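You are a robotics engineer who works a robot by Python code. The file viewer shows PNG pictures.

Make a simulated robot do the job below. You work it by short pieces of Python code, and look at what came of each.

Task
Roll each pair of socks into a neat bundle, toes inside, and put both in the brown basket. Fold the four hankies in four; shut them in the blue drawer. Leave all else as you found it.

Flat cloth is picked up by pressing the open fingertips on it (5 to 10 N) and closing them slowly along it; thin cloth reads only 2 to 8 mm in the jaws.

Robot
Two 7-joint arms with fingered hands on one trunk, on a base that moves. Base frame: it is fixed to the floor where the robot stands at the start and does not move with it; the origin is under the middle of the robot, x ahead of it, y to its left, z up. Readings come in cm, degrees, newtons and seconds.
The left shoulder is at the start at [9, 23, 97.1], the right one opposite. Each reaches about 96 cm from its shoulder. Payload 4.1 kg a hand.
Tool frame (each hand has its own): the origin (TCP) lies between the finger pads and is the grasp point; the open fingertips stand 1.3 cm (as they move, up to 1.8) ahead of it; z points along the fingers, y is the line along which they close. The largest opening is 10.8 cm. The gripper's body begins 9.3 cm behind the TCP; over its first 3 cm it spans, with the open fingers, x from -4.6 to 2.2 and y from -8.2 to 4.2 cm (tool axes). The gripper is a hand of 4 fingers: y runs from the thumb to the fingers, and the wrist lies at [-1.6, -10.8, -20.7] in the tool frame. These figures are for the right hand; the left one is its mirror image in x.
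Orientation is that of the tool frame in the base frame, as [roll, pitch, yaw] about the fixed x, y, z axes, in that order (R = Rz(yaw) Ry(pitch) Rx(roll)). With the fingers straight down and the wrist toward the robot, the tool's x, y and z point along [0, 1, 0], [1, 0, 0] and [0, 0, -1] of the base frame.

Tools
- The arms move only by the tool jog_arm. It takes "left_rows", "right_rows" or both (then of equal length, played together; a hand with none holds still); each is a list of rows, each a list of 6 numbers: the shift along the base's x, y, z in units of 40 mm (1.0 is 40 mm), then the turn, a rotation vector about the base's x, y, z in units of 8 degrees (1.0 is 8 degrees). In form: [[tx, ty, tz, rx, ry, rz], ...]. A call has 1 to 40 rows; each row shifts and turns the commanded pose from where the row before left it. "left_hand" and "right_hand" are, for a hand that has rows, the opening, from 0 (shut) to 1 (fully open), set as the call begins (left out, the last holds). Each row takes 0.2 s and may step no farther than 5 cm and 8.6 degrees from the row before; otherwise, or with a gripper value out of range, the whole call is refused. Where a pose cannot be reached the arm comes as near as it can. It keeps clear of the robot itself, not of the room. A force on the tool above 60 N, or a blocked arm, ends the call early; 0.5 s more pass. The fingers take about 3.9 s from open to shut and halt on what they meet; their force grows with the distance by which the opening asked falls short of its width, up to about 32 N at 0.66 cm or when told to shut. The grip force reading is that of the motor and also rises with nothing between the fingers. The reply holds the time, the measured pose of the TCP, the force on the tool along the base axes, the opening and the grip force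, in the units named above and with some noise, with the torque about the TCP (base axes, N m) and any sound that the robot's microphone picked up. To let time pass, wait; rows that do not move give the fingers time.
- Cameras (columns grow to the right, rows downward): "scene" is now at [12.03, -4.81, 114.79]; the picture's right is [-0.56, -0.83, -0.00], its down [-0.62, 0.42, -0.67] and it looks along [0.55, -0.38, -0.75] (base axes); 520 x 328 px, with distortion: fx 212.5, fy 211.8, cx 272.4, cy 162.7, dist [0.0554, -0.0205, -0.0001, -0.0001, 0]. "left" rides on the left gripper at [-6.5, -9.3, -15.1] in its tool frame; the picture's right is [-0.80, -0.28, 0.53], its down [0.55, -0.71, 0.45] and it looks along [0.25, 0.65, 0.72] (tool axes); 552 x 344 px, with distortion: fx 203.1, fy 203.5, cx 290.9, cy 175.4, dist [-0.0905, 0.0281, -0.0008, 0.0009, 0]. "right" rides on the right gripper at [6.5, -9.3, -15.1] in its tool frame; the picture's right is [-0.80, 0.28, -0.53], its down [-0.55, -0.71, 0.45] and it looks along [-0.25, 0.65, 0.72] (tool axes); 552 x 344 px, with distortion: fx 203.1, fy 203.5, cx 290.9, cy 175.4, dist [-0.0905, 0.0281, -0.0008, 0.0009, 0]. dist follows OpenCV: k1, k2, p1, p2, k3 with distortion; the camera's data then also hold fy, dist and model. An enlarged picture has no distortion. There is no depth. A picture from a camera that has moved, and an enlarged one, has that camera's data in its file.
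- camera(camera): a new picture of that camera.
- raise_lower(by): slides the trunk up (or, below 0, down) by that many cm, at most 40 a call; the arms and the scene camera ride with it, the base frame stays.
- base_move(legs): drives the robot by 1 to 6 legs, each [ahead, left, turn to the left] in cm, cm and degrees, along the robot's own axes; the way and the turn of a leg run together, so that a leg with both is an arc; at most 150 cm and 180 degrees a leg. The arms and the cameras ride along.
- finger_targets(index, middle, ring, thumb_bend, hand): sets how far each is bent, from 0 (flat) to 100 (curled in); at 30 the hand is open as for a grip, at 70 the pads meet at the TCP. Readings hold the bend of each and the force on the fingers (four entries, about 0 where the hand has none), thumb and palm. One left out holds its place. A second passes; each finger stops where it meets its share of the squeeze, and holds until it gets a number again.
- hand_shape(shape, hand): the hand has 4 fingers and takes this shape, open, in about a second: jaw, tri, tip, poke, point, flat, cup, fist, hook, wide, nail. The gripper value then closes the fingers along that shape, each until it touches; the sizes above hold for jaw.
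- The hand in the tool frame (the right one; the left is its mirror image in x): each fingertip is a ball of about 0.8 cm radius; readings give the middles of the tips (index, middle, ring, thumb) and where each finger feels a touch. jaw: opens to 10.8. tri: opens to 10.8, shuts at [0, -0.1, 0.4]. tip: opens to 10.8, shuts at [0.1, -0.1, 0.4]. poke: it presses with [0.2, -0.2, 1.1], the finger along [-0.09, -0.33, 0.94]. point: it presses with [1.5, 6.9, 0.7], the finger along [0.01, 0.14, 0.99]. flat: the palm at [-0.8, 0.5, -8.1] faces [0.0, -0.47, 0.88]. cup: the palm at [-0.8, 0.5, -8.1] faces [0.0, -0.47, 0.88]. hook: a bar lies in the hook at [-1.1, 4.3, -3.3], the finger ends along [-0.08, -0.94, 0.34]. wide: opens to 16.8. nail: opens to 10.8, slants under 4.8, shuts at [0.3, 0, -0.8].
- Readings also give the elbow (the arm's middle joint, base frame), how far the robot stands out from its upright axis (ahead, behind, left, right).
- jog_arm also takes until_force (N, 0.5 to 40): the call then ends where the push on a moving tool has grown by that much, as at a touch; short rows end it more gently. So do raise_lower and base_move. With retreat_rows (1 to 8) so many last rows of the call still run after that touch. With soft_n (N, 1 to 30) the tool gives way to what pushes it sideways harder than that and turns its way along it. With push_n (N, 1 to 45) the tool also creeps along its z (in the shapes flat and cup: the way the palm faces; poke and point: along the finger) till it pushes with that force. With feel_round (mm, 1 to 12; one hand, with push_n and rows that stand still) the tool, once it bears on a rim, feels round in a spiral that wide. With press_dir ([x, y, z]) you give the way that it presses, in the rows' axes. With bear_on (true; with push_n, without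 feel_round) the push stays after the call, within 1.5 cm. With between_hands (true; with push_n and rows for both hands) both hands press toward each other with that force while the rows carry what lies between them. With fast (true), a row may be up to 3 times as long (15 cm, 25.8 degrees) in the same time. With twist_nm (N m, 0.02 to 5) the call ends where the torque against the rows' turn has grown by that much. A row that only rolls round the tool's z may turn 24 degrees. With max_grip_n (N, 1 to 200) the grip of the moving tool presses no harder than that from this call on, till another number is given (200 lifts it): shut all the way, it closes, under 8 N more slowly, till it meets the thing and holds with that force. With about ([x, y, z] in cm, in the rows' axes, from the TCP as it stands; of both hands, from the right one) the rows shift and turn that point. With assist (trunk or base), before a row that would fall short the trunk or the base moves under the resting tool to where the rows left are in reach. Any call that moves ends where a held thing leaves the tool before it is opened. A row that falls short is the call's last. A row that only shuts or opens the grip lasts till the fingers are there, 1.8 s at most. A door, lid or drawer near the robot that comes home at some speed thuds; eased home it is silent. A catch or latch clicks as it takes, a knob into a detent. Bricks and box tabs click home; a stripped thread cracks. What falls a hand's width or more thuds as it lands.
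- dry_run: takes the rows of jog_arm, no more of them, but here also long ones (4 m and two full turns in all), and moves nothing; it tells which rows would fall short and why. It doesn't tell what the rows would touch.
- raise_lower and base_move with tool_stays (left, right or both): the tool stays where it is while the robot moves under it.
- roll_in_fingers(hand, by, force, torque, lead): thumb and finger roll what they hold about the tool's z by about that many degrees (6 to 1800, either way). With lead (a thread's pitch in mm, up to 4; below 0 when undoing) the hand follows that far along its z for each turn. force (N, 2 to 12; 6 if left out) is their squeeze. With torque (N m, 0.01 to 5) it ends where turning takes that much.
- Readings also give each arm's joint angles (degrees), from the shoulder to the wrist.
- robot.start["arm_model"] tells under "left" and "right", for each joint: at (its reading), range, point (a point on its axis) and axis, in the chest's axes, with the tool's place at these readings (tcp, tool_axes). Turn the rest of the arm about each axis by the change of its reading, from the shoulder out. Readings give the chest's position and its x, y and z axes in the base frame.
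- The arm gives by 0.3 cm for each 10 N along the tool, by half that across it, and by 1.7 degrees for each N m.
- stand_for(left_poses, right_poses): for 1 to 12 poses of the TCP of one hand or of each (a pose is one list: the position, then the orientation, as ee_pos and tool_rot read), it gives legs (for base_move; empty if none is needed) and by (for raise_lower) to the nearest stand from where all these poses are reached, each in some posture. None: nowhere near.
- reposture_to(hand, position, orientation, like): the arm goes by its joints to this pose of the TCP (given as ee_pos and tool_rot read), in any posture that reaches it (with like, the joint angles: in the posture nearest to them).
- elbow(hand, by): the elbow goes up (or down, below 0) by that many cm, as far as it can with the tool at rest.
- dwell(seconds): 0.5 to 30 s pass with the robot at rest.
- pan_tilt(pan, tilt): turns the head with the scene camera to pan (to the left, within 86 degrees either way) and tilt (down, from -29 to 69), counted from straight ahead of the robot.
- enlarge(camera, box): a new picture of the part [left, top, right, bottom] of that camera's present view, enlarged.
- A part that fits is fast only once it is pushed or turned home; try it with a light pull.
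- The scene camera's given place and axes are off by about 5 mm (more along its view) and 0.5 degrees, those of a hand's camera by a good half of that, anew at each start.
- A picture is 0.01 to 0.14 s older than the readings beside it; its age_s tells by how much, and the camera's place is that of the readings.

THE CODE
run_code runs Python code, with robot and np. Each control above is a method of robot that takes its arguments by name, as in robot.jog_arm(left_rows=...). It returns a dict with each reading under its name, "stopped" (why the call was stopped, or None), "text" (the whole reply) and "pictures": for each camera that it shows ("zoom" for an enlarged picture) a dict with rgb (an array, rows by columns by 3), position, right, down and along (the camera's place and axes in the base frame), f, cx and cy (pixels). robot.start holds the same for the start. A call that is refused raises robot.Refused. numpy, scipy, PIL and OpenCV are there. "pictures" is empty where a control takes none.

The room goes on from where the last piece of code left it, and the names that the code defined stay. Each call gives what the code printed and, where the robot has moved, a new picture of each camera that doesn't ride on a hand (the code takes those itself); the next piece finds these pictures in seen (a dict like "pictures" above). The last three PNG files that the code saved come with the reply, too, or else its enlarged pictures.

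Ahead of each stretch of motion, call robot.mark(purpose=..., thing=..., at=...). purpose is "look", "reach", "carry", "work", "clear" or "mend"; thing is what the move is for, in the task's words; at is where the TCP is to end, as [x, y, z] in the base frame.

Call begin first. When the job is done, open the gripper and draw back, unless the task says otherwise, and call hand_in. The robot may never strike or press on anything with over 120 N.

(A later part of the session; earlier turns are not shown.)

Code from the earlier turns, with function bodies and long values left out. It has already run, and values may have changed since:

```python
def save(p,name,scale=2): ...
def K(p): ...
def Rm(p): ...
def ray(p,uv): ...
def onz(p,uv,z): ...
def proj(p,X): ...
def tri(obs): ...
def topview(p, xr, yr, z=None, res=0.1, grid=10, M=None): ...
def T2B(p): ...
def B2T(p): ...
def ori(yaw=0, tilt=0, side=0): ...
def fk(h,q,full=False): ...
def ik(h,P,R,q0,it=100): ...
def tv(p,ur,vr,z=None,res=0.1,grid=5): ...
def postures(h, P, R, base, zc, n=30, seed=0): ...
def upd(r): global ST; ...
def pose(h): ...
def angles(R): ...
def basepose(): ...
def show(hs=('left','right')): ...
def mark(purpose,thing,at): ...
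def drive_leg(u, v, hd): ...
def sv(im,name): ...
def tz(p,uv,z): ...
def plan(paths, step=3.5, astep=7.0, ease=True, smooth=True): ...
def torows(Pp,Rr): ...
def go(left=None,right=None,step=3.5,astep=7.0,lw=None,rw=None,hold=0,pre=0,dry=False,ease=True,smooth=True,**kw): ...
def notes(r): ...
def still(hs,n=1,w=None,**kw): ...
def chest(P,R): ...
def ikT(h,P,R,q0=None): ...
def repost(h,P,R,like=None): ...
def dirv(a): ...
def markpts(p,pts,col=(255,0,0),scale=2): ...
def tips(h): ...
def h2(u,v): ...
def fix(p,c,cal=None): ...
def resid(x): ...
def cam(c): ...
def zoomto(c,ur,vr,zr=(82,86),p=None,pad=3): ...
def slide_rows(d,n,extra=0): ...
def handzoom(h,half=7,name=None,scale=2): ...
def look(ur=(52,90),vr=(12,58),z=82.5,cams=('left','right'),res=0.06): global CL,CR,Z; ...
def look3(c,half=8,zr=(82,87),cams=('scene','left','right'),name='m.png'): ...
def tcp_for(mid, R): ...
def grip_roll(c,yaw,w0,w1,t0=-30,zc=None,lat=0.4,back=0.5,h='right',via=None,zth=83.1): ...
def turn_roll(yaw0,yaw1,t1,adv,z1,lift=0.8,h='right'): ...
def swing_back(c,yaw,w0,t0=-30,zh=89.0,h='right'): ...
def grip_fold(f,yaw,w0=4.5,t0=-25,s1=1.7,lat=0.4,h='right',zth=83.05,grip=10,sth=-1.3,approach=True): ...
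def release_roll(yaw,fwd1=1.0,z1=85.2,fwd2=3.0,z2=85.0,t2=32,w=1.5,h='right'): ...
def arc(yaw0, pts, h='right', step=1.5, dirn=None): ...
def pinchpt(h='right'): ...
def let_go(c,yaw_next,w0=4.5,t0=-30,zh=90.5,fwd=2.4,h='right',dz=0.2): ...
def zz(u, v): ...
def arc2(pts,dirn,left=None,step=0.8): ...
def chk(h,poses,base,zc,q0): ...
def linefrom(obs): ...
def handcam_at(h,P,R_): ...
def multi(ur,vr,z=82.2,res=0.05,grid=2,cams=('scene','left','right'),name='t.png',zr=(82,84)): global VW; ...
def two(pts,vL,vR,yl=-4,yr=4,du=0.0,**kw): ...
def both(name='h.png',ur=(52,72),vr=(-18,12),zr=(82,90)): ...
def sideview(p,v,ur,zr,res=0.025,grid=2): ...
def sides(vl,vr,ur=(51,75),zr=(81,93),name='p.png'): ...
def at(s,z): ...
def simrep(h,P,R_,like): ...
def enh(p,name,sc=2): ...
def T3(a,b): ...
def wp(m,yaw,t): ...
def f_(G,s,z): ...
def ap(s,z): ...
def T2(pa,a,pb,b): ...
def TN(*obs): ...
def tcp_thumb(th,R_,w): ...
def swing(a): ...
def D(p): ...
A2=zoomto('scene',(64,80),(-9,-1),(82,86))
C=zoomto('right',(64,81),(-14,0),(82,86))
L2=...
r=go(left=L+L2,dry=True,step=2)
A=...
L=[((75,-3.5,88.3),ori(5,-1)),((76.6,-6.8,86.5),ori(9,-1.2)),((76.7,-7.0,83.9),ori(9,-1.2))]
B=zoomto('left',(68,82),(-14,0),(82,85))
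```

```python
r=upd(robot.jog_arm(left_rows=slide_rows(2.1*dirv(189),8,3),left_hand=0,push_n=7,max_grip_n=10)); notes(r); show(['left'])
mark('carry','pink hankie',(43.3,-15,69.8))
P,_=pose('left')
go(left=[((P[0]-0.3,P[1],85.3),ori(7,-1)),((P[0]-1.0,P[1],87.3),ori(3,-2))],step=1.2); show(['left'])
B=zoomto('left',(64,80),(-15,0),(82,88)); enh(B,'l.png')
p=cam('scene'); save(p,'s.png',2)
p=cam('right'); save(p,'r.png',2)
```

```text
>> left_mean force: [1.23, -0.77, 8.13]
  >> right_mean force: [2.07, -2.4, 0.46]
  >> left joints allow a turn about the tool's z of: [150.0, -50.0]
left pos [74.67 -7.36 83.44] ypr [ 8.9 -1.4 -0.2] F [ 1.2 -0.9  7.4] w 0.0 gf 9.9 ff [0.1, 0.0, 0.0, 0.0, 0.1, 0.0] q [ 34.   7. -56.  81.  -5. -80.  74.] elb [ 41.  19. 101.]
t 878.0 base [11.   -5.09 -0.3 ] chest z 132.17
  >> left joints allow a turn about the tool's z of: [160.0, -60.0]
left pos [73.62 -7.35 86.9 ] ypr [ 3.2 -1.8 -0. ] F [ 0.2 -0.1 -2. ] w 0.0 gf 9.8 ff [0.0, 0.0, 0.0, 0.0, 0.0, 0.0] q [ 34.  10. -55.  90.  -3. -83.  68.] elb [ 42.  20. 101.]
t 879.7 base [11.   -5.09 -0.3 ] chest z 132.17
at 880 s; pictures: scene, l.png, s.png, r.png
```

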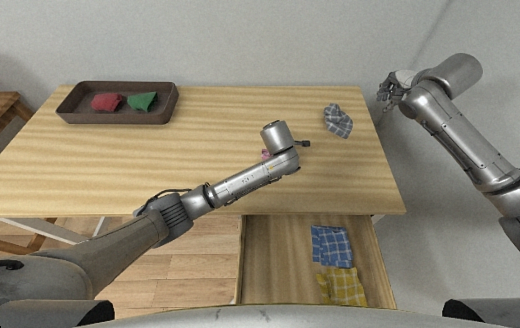

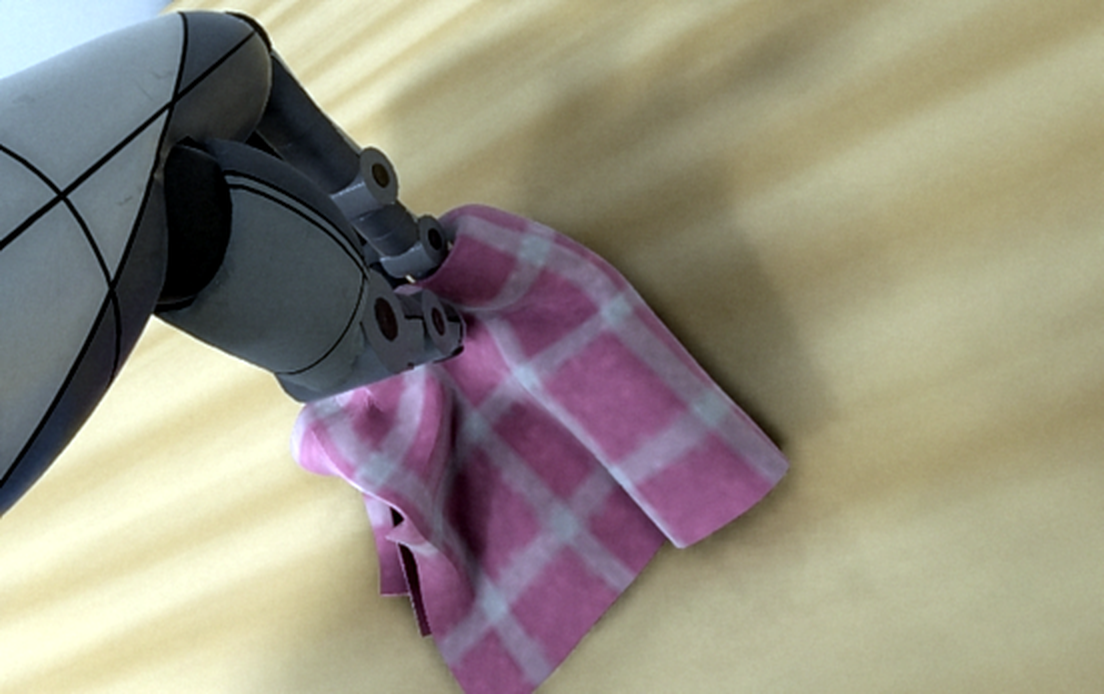

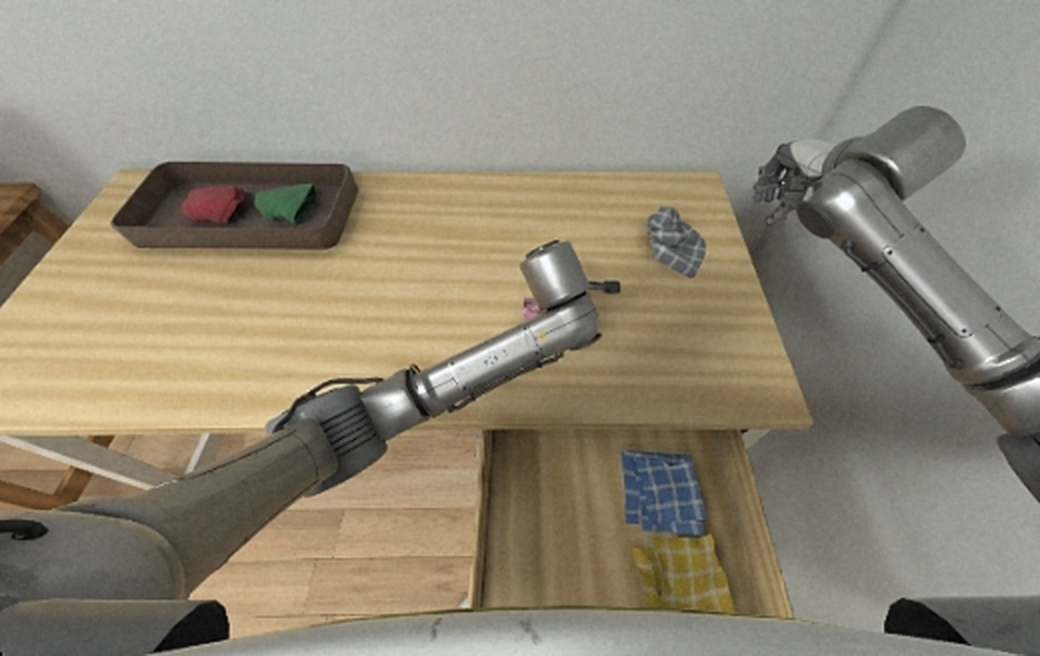

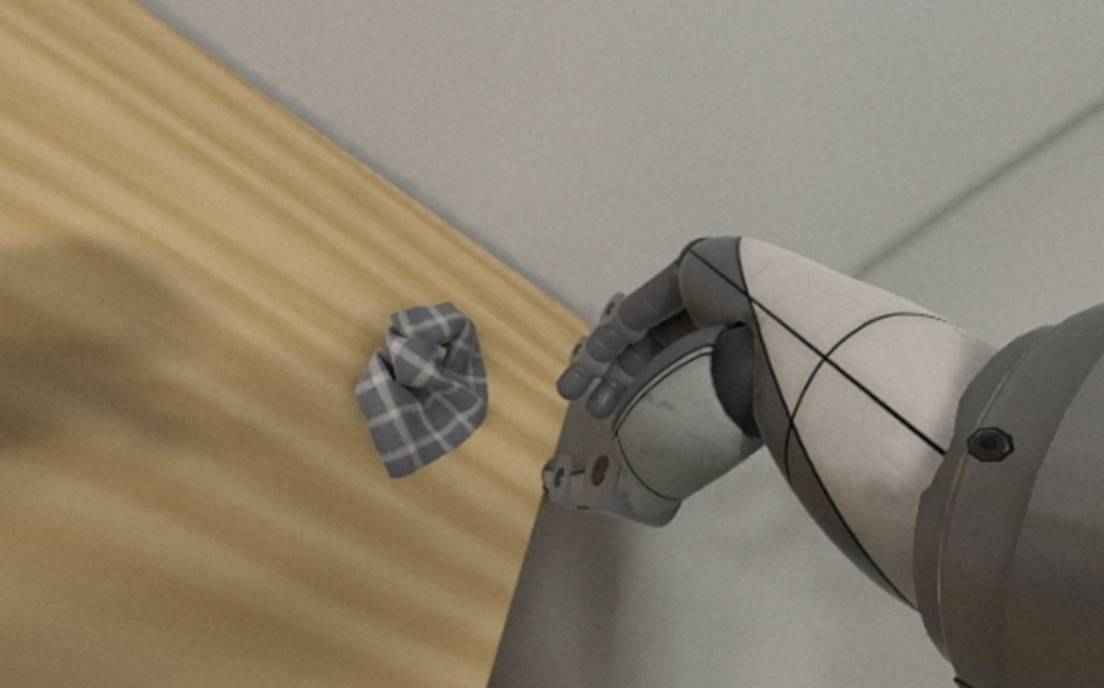

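```python
A=zoomto('scene',(68,82),(-6,3),(82,88)); enh(A,'z.png')
B=zoomto('left',(64,79),(-5,1),(82,86)); enh(B,'l.png')
multi((60,84),(-20,4),res=0.05,cams=('scene','left'))
```

```text
at 880 s; pictures: z.png, l.png, t.png
```

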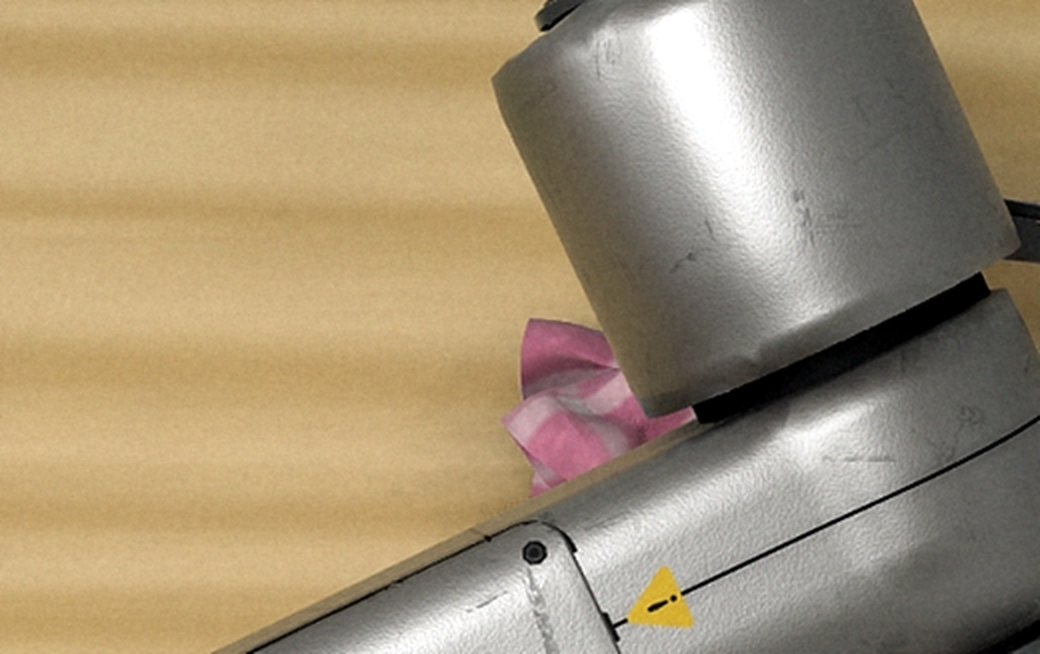

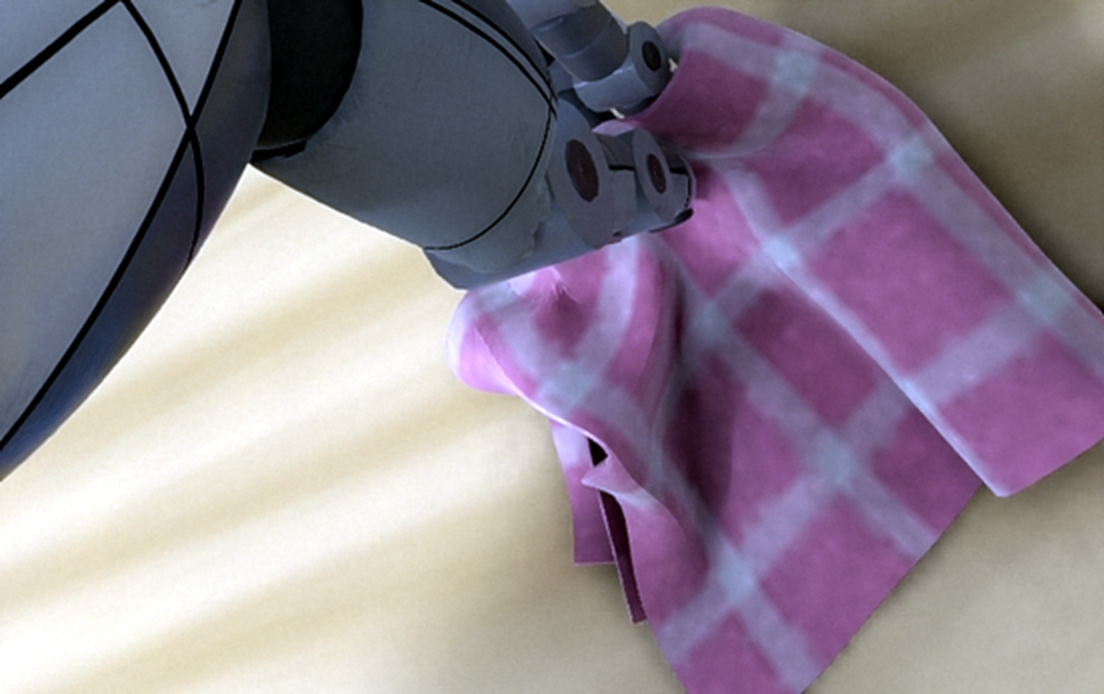

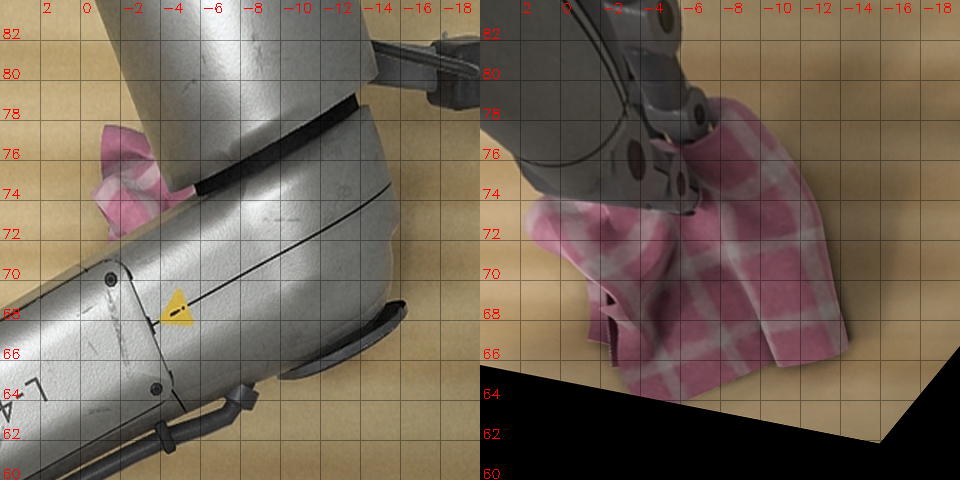

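```python
L=[((71.8,-7.3,90.8),ori(0,-3)),((69,-6.5,94.5),ori(-12,-6)),((64,-5,96),ori(-45,-12))]
r=go(left=L,dry=True,step=1.8,astep=5)
if 'every row' in r['text']:
    go(left=L,step=1.8,astep=5); show(['left'])
A=zoomto('scene',(56,72),(-13,3),(83,97)); enh(A,'z.png')
p=cam('left'); save(p,'l.png',2)
```

```text
13 rows; every row is in reach
left fingertips at the last pose, as now bent (base frame): [[59.5, -22.5, 95.6], [61.3, -21.8, 95.6], [62.7, -20.6, 95.9], [59.7, -21.0, 95.4]]
  >> left joints allow a turn about the tool's z of: [300.0, -90.0]
left pos [63.97 -4.94 96.07] ypr [-44.9 -11.8  -0.2] F [ 0.8 -0.9 -0.6] w 0.0 gf 10.3 ff [0.0, 0.0, 0.1, 0.0, 0.0, 0.0] q [ 31.  34. -57. 125.  19. -63.  36.] elb [ 40.  36. 105.]
t 882.8 base [11.   -5.09 -0.3 ] chest z 132.15
at 883 s; pictures: scene, z.png, l.png
```

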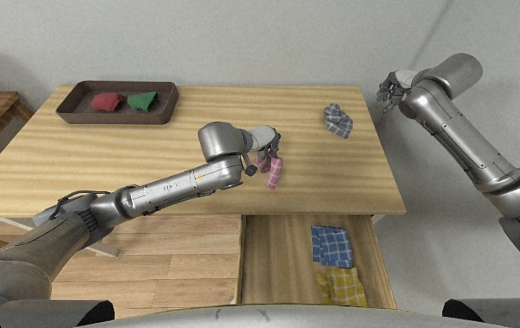

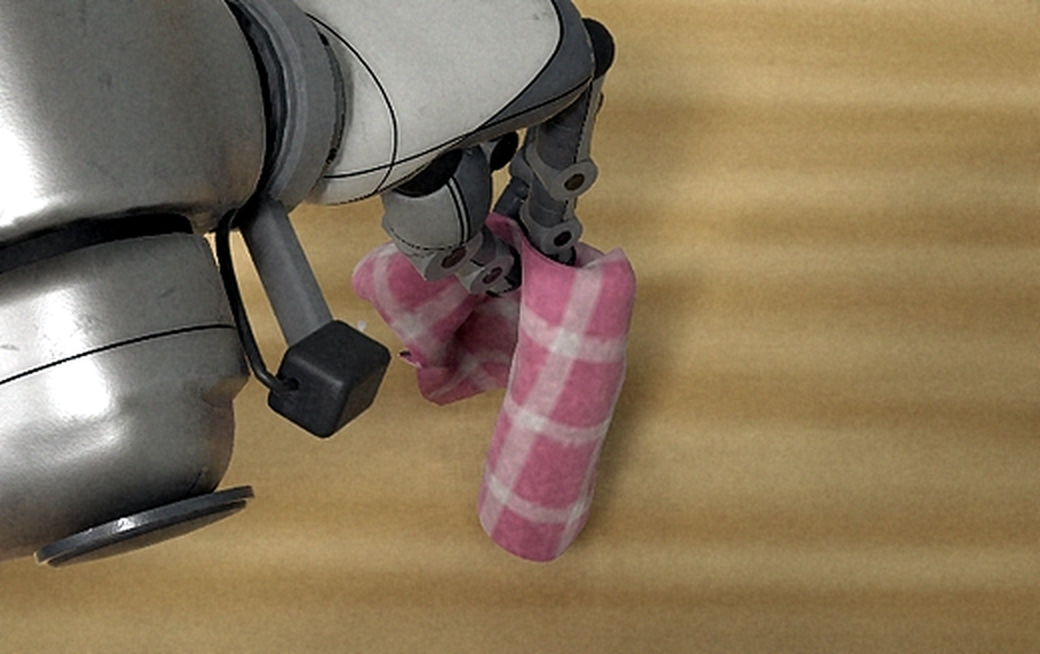

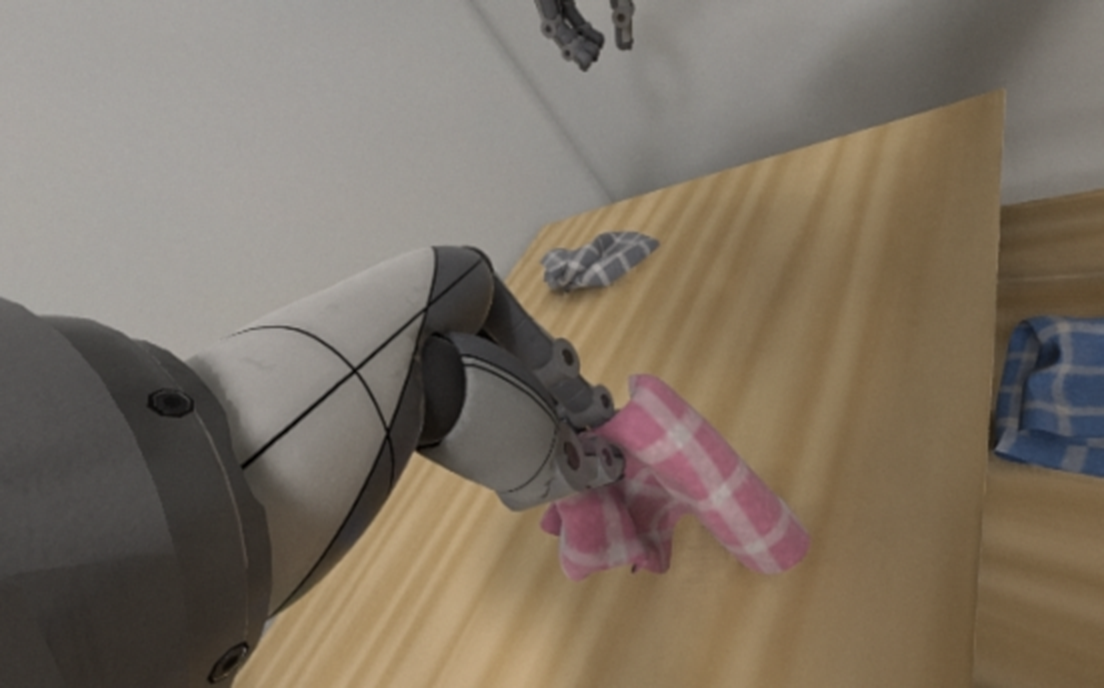

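```python
L=[((55,-3.8,96.5),ori(-72,-20)),((47,-3,93.5),ori(-88,-23)),((43.4,-2.2,86.5),ori(-90,-15)),((43.2,-2,80.3),ori(-90,-3))]
r=go(left=L,dry=True,step=2,astep=5)
if 'every row' in r['text']:
    go(left=L,step=2,astep=5); show(['left'])
A=zoomto('scene',(35,51),(-10,6),(67,81)); enh(A,'z.png')
p=cam('left'); save(p,'l.png',2)
```

```text
19 rows; every row is in reach
left fingertips at the last pose, as now bent (base frame): [[40.2, -13.4, 79.9], [41.9, -14.2, 79.8], [43.8, -14.4, 80.2], [41.4, -12.4, 79.8]]
  >> left joints allow a turn about the tool's z of: [250.0, -120.0]
left pos [43.18 -2.03 80.32] ypr [-90.1  -3.    0.2] F [-0.9 -0.8  1. ] w 0.0 gf 9.8 ff [0.0, 0.0, 0.1, 0.0, 0.0, 0.0] q [ 28.  45. -83. 126.  32. -43.  -2.] elb [ 36.  42. 107.]
t 887.5 base [11.   -5.09 -0.3 ] chest z 132.16
at 889 s; pictures: scene, z.png, l.png
```

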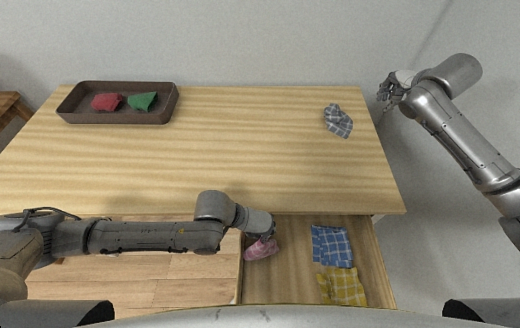

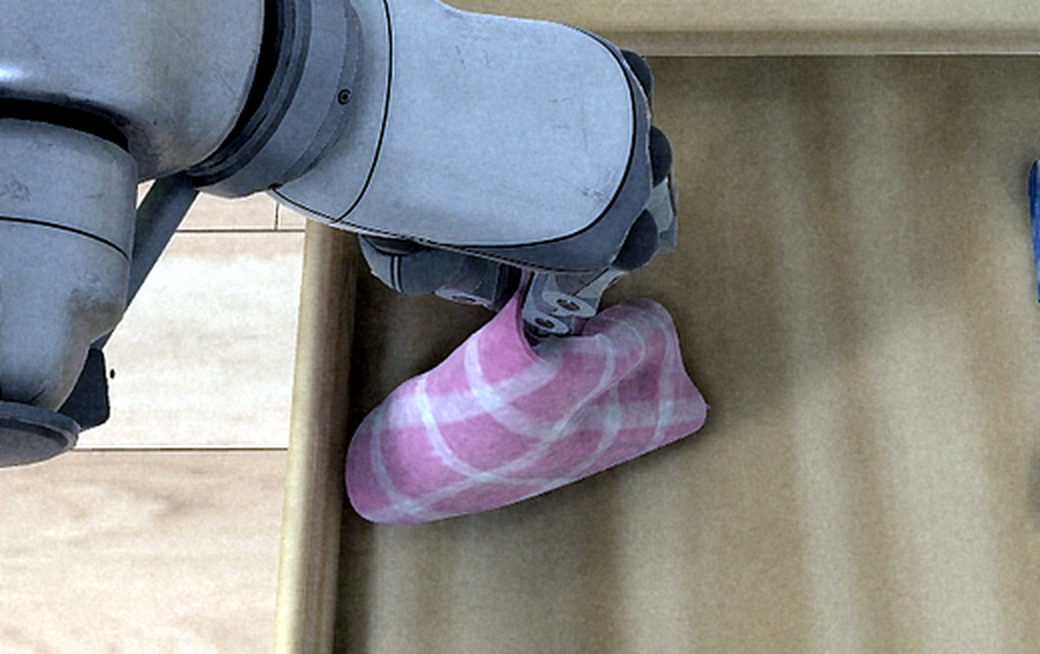

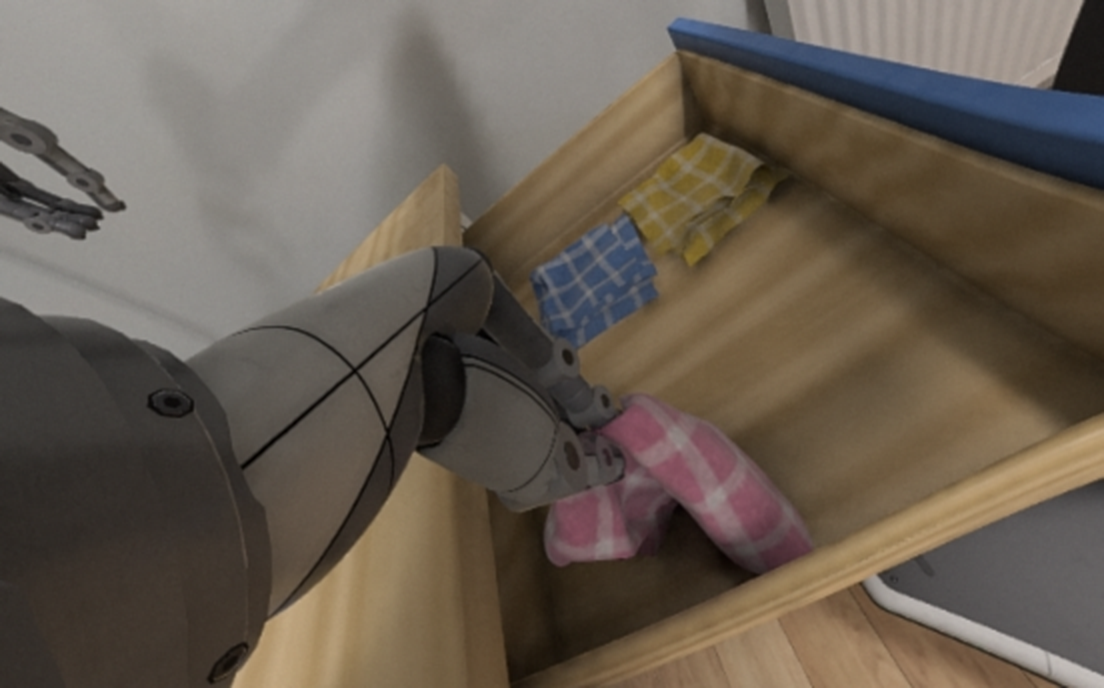

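```python
L=[((43.2,-3.6,78.6),ori(-90,3)),((43.2,-7,77.4),ori(-90,8)),((43.2,-10.3,75.8),ori(-90,10)),((43.2,-12.9,73.1),ori(-90,8)),((43.2,-14.3,70.4),ori(-90,4))]
r=go(left=L,dry=True,step=1.2,astep=4)
if 'every row' in r['text']:
    go(left=L,step=1.2,astep=4); show(['left'])
A=zoomto('scene',(35,51),(-19,0),(67,72)); enh(A,'z.png')
p=cam('left'); save(p,'l.png',2)
```

```text
15 rows; every row is in reach
left fingertips at the last pose, as now bent (base frame): [[36.9, -25.2, 69.9], [38.7, -26.0, 69.8], [40.5, -26.2, 70.2], [38.1, -24.2, 70.0]]
  >> left joints allow a turn about the tool's z of: [150.0, -90.0]
left pos [ 43.21 -14.31  70.38] ypr [-90.2   4.2  -0.1] F [-1.   0.2  0.1] w 0.0 gf 10.4 ff [0.1, 0.0, 0.0, 0.0, 0.1, 0.1] q [ 28.  20. -87. 100.  28. -48.   1.] elb [ 37.  27. 100.]
t 892.3 base [11.   -5.09 -0.3 ] chest z 132.16
at 892 s; pictures: scene, z.png, l.png
```

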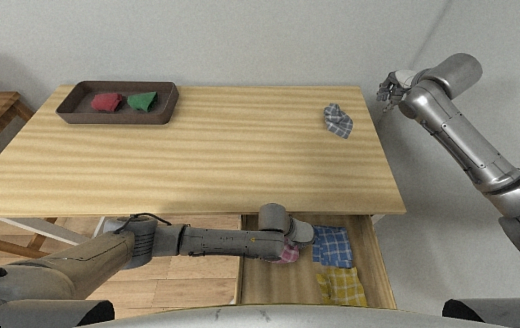

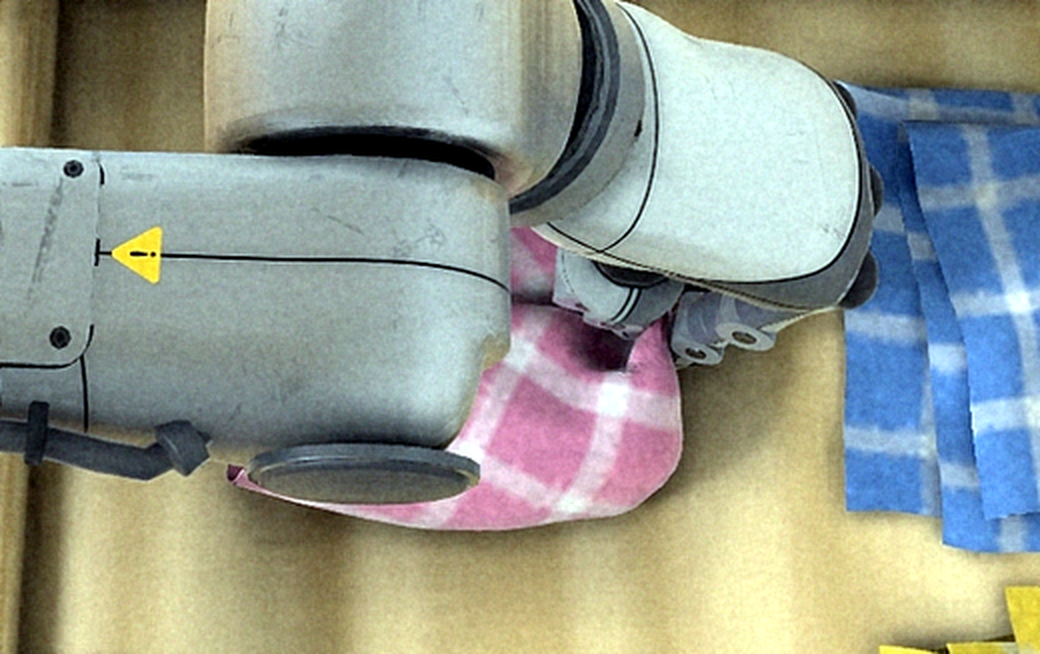

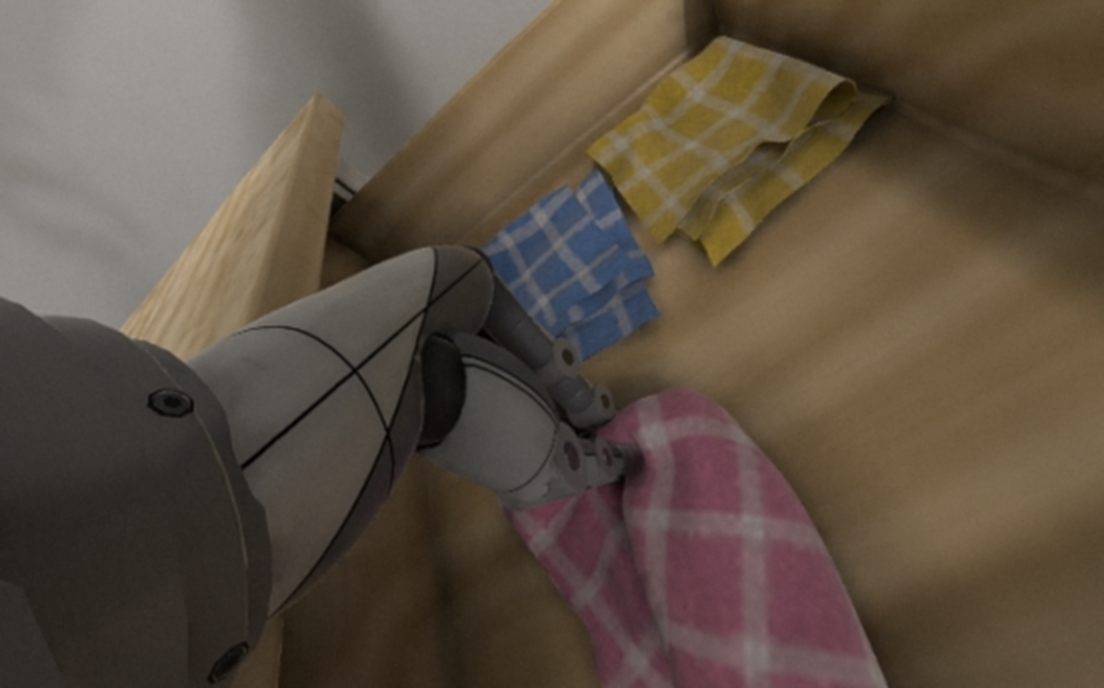

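```python
mark('clear','pink hankie',(50,-12,92))
go(left=[((43.2,-15.0,70.2),ori(-90,3))],lw=3.0,step=0.3,hold=2)
L=[((43.2,-17.3,70.9),ori(-90,2)),((43.2,-19.0,72.6),ori(-90,0)),((43.2,-18.5,78),ori(-90,-4)),((45,-14,87),ori(-85,-12)),((54,-6,93),ori(-65,-14))]
r=go(left=L,dry=True,step=2,astep=5)
if 'every row' in r['text']:
    go(left=L[:4],step=1.8,astep=5); show(['left'])
    B=zoomto('left',(35,51),(-19,0),(67,71)); enh(B,'l.png')
A=zoomto('scene',(35,51),(-19,0),(67,72)); enh(A,'z.png')
```

```text
>> left_mean force: [-0.83, 0.14, -0.03]
  >> right_mean force: [1.4, -2.04, 1.4]
  >> left joints allow a turn about the tool's z of: [140.0, -80.0]
19 rows; every row is in reach
left fingertips at the last pose, as now bent (base frame): [[49.8, -22.7, 93.2], [51.7, -22.3, 93.1], [53.5, -22.0, 93.4], [50.1, -18.1, 92.1]]
  >> left joints allow a turn about the tool's z of: [240.0, -90.0]
left pos [ 44.94 -13.99  86.99] ypr [-85.1 -12.2  -0.3] F [-1.2 -1.3 -2.1] w 2.89 gf 0.0 ff [0.0, 0.0, 0.1, 0.1, 0.1, 0.0] q [ 28.  31. -77. 126.  28. -48.   8.] elb [ 37.  34. 103.]
t 896.7 base [11.   -5.09 -0.3 ] chest z 132.19
at 897 s; pictures: scene, l.png, z.png
```

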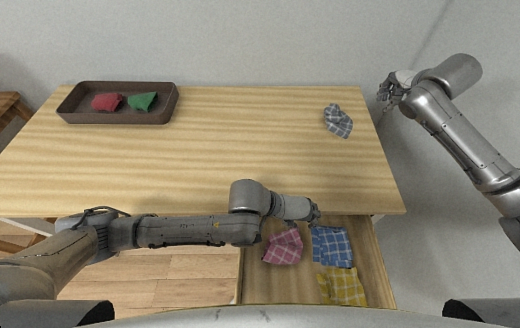

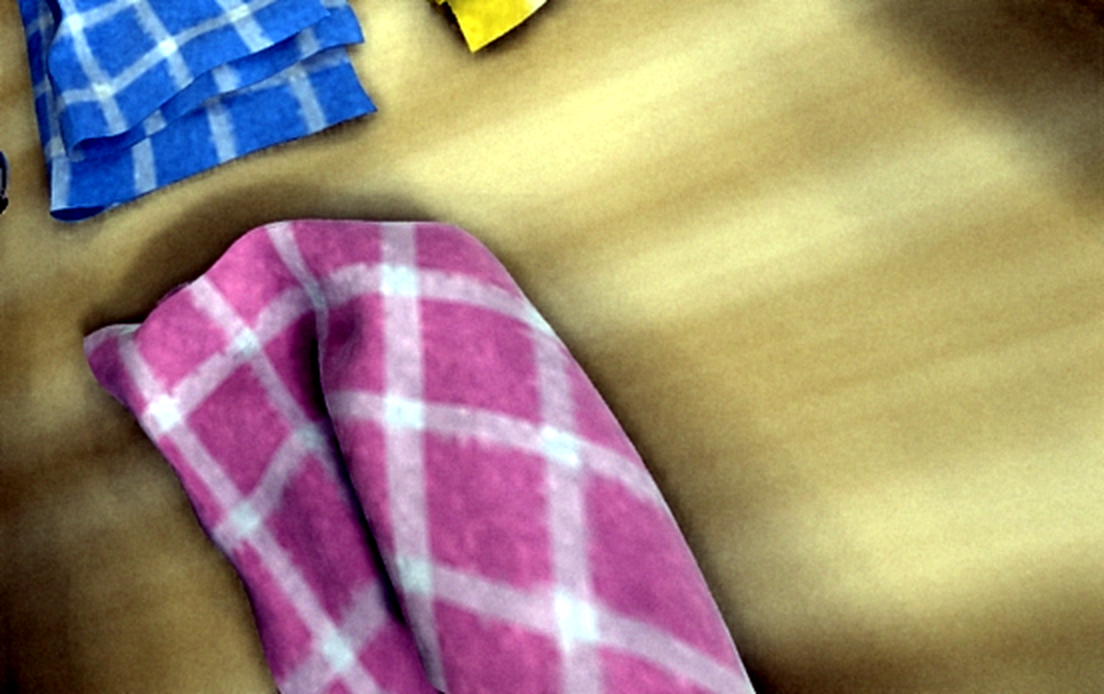

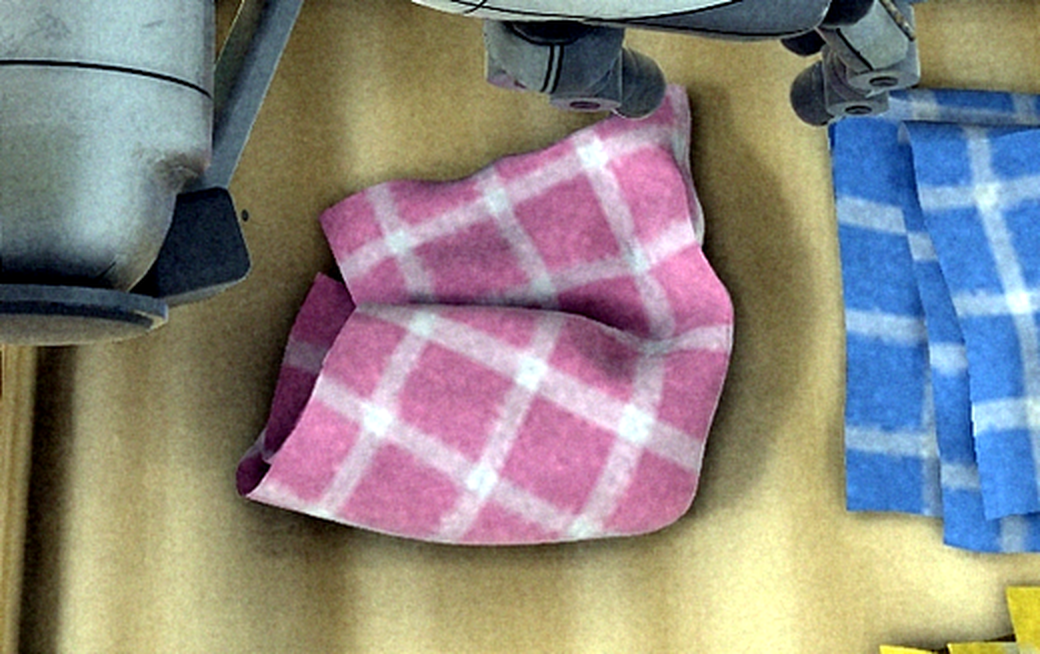

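```python
for a,b in [((637,422),(398,278)),((532,370),(402,410)),((424,322),(412,577)),((483,483),(560,445)),((376,418),(575,617)),((580,527),(540,320)),((653,345),(316,297)),((592,153),(163,412)),((493,200),(240,523)),((398,240),(338,650)),((638,258),(245,345)),((683,88),(85,345)),((730,330),(275,225))]:
    print(a,b,TN((A,a),(B,b)))
sv(tv(A,(32,54),(-22,4),z=69,res=0.04,grid=2),'t.png')
p=cam('left'); save(p,'l.png',2)
```

```text
(637, 422) (398, 278) (array([ 39.5, -12.9,  71.5]), [0.18, 0.18])
(532, 370) (402, 410) (array([41. , -9.9, 71.6]), [0.16, 0.16])
(424, 322) (412, 577) (array([42.5, -6.7, 71. ]), [0.13, 0.13])
(483, 483) (560, 445) (array([38. , -8.3, 71.5]), [0.11, 0.11])
(376, 418) (575, 617) (array([39.4, -5.2, 73.4]), [0.12, 0.12])
(580, 527) (540, 320) (array([ 36.9, -11.1,  70.8]), [0.16, 0.16])
(653, 345) (316, 297) (array([ 42. , -13.7,  69.9]), [0.15, 0.15])
(592, 153) (163, 412) (array([ 48.2, -12.3,  69. ]), [0.12, 0.12])
(493, 200) (240, 523) (array([46.9, -9.1, 68.6]), [0.04, 0.04])
(398, 240) (338, 650) (array([45.6, -6.1, 68.3]), [0.17, 0.17])
(638, 258) (245, 345) (array([ 45. , -13.6,  68.5]), [0.14, 0.14])
(683, 88) (85, 345) (array([ 50.6, -15.5,  68. ]), [0.06, 0.06])
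(730, 330) (275, 225) (array([ 42.3, -16. ,  70.4]), [0.22, 0.22])
at 897 s; pictures: t.png, l.png
```

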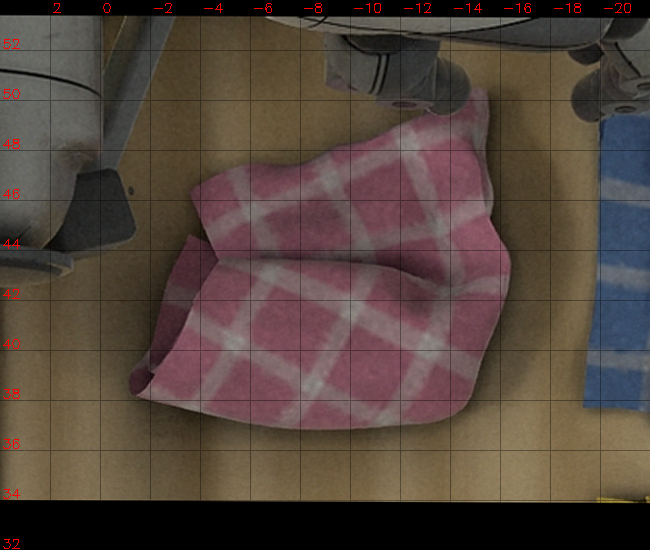

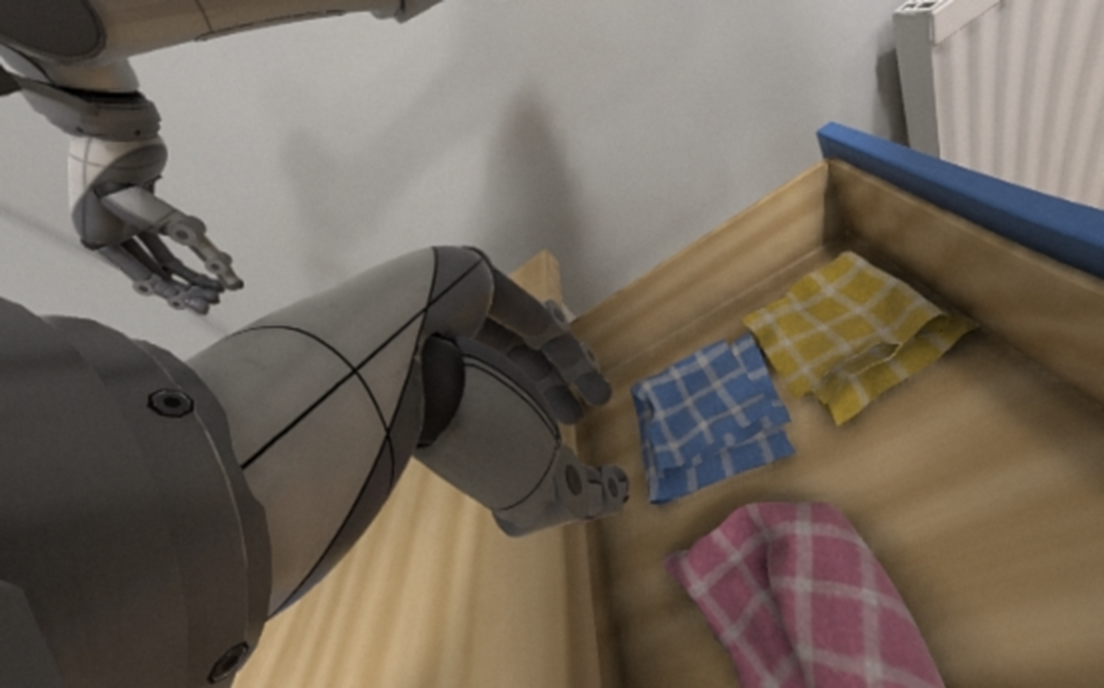

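```python
mark('mend','pink hankie',(34,-8.6,69.8))
L=[((43,-10.5,79),ori(-96,-4)),((41.6,-9.2,74),ori(-100,0)),((41.4,-9.2,71.7),ori(-100,0))]
L2=[((39.4,-9.1,71.2),ori(-94,0)),((37.2,-8.9,70.5),ori(-87,0))]
r=go(left=L+L2+[((34,-8.6,69.8),ori(-78,0))],dry=True,step=2)
if 'every row' in r['text']:
    go(left=L,step=1.8,lw=5.0); print(tips('left'))
    go(left=L2,step=0.7); show(['left'])
A=zoomto('scene',(30,51),(-19,0),(67,72)); enh(A,'z.png')
p=cam('left'); save(p,'l.png',2)
```

```text
14 rows; every row is in reach
left fingertips at the last pose, as now bent (base frame): [[29.4, -19.7, 69.4], [31.3, -19.7, 69.4], [33.1, -19.9, 69.7], [30.7, -15.1, 69.5]]
  >> left joints allow a turn about the tool's z of: [180.0, -100.0]
[[ 40.02 -12.26  71.32]
 [ 41.81 -12.6   71.13]
 [ 43.63 -12.84  71.62]
 [ 42.32  -5.9   71.4 ]]
  >> left joints allow a turn about the tool's z of: [170.0, -70.0]
left pos [37.23 -8.89 70.58] ypr [-87.1   0.    0. ] F [ 0.5 -1.3 -1. ] w 4.94 gf 0.1 ff [0.1, 0.0, 0.1, 0.0, 0.0, 0.1] q [ 16.  29. -86. 110.  17. -45.   2.] elb [30. 34. 99.]
t 901.3 base [11.   -5.09 -0.3 ] chest z 132.19
at 901 s; pictures: scene, z.png, l.png
```

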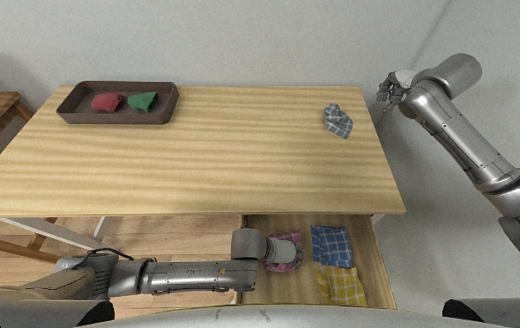

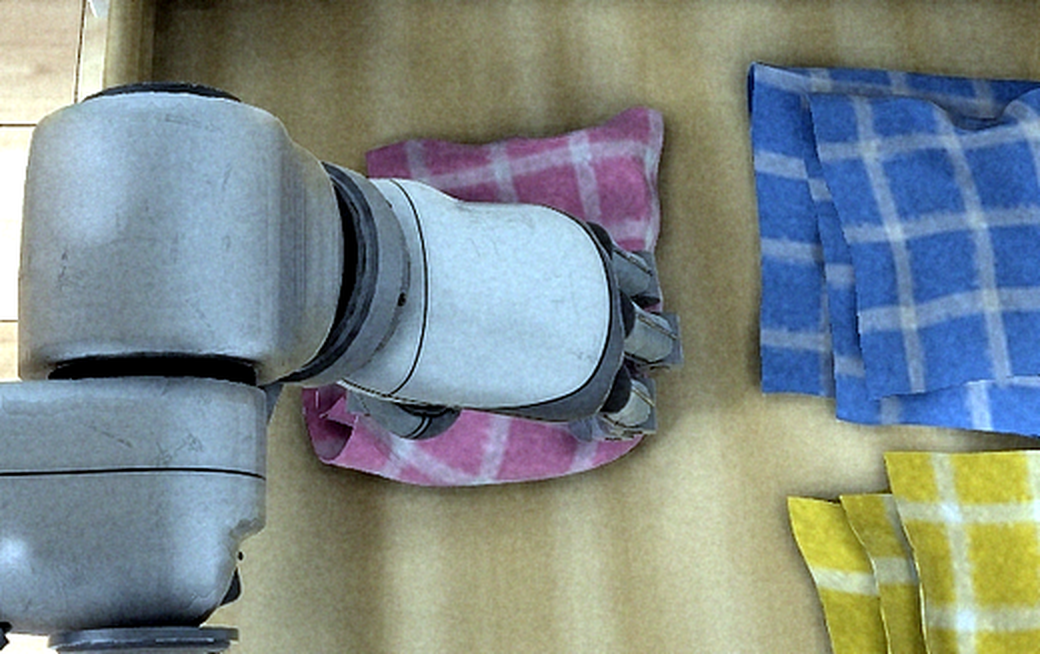

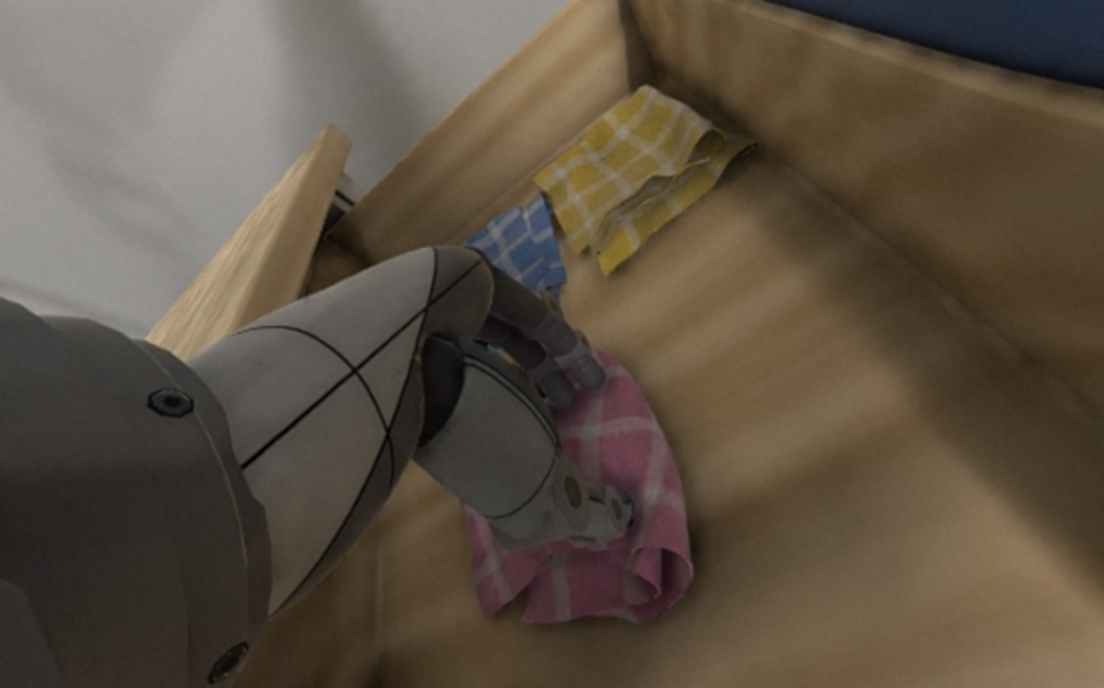

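```python
go(left=[((35.6,-8.8,70.1),ori(-84,0)),((34.4,-8.7,69.9),ori(-82,0))],step=0.6)
L=[((34.3,-8.5,72.5),ori(-82,0)),((37,-5,79),ori(-82,-8)),((45,1,87),ori(-78,-16))]
r=go(left=L,dry=True,step=2)
if 'every row' in r['text']:
    mark('clear','pink hankie',(45,1,87))
    go(left=L,step=2.2); show(['left'])
A=zoomto('scene',(30,51),(-19,0),(67,72)); enh(A,'z.png')
B=zoomto('left',(31,49),(-17,-1),(67,71)); enh(B,'l.png')
sv(tv(A,(28,52),(-22,4),z=68.5,res=0.04,grid=2),'t.png')
```

```text
>> left joints allow a turn about the tool's z of: [160.0, -50.0]
13 rows; every row is in reach
left fingertips at the last pose, as now bent (base frame): [[42.5, -14.4, 87.5], [44.4, -14.5, 87.5], [46.2, -14.5, 87.8], [44.1, -8.1, 85.7]]
  >> left joints allow a turn about the tool's z of: [70.0, -110.0]
left pos [45.03  1.04 86.89] ypr [-77.9 -16.2   0.1] F [-1.6 -2.1 -1. ] w 4.94 gf 0.1 ff [0.0, 0.1, 0.0, 0.0, 0.0, 0.0] q [ 18.  56. -73. 134.  27. -30.   6.] elb [ 30.  48. 110.]
t 906.5 base [11.   -5.09 -0.3 ] chest z 132.19
at 906 s; pictures: scene, z.png, l.png, t.png
```

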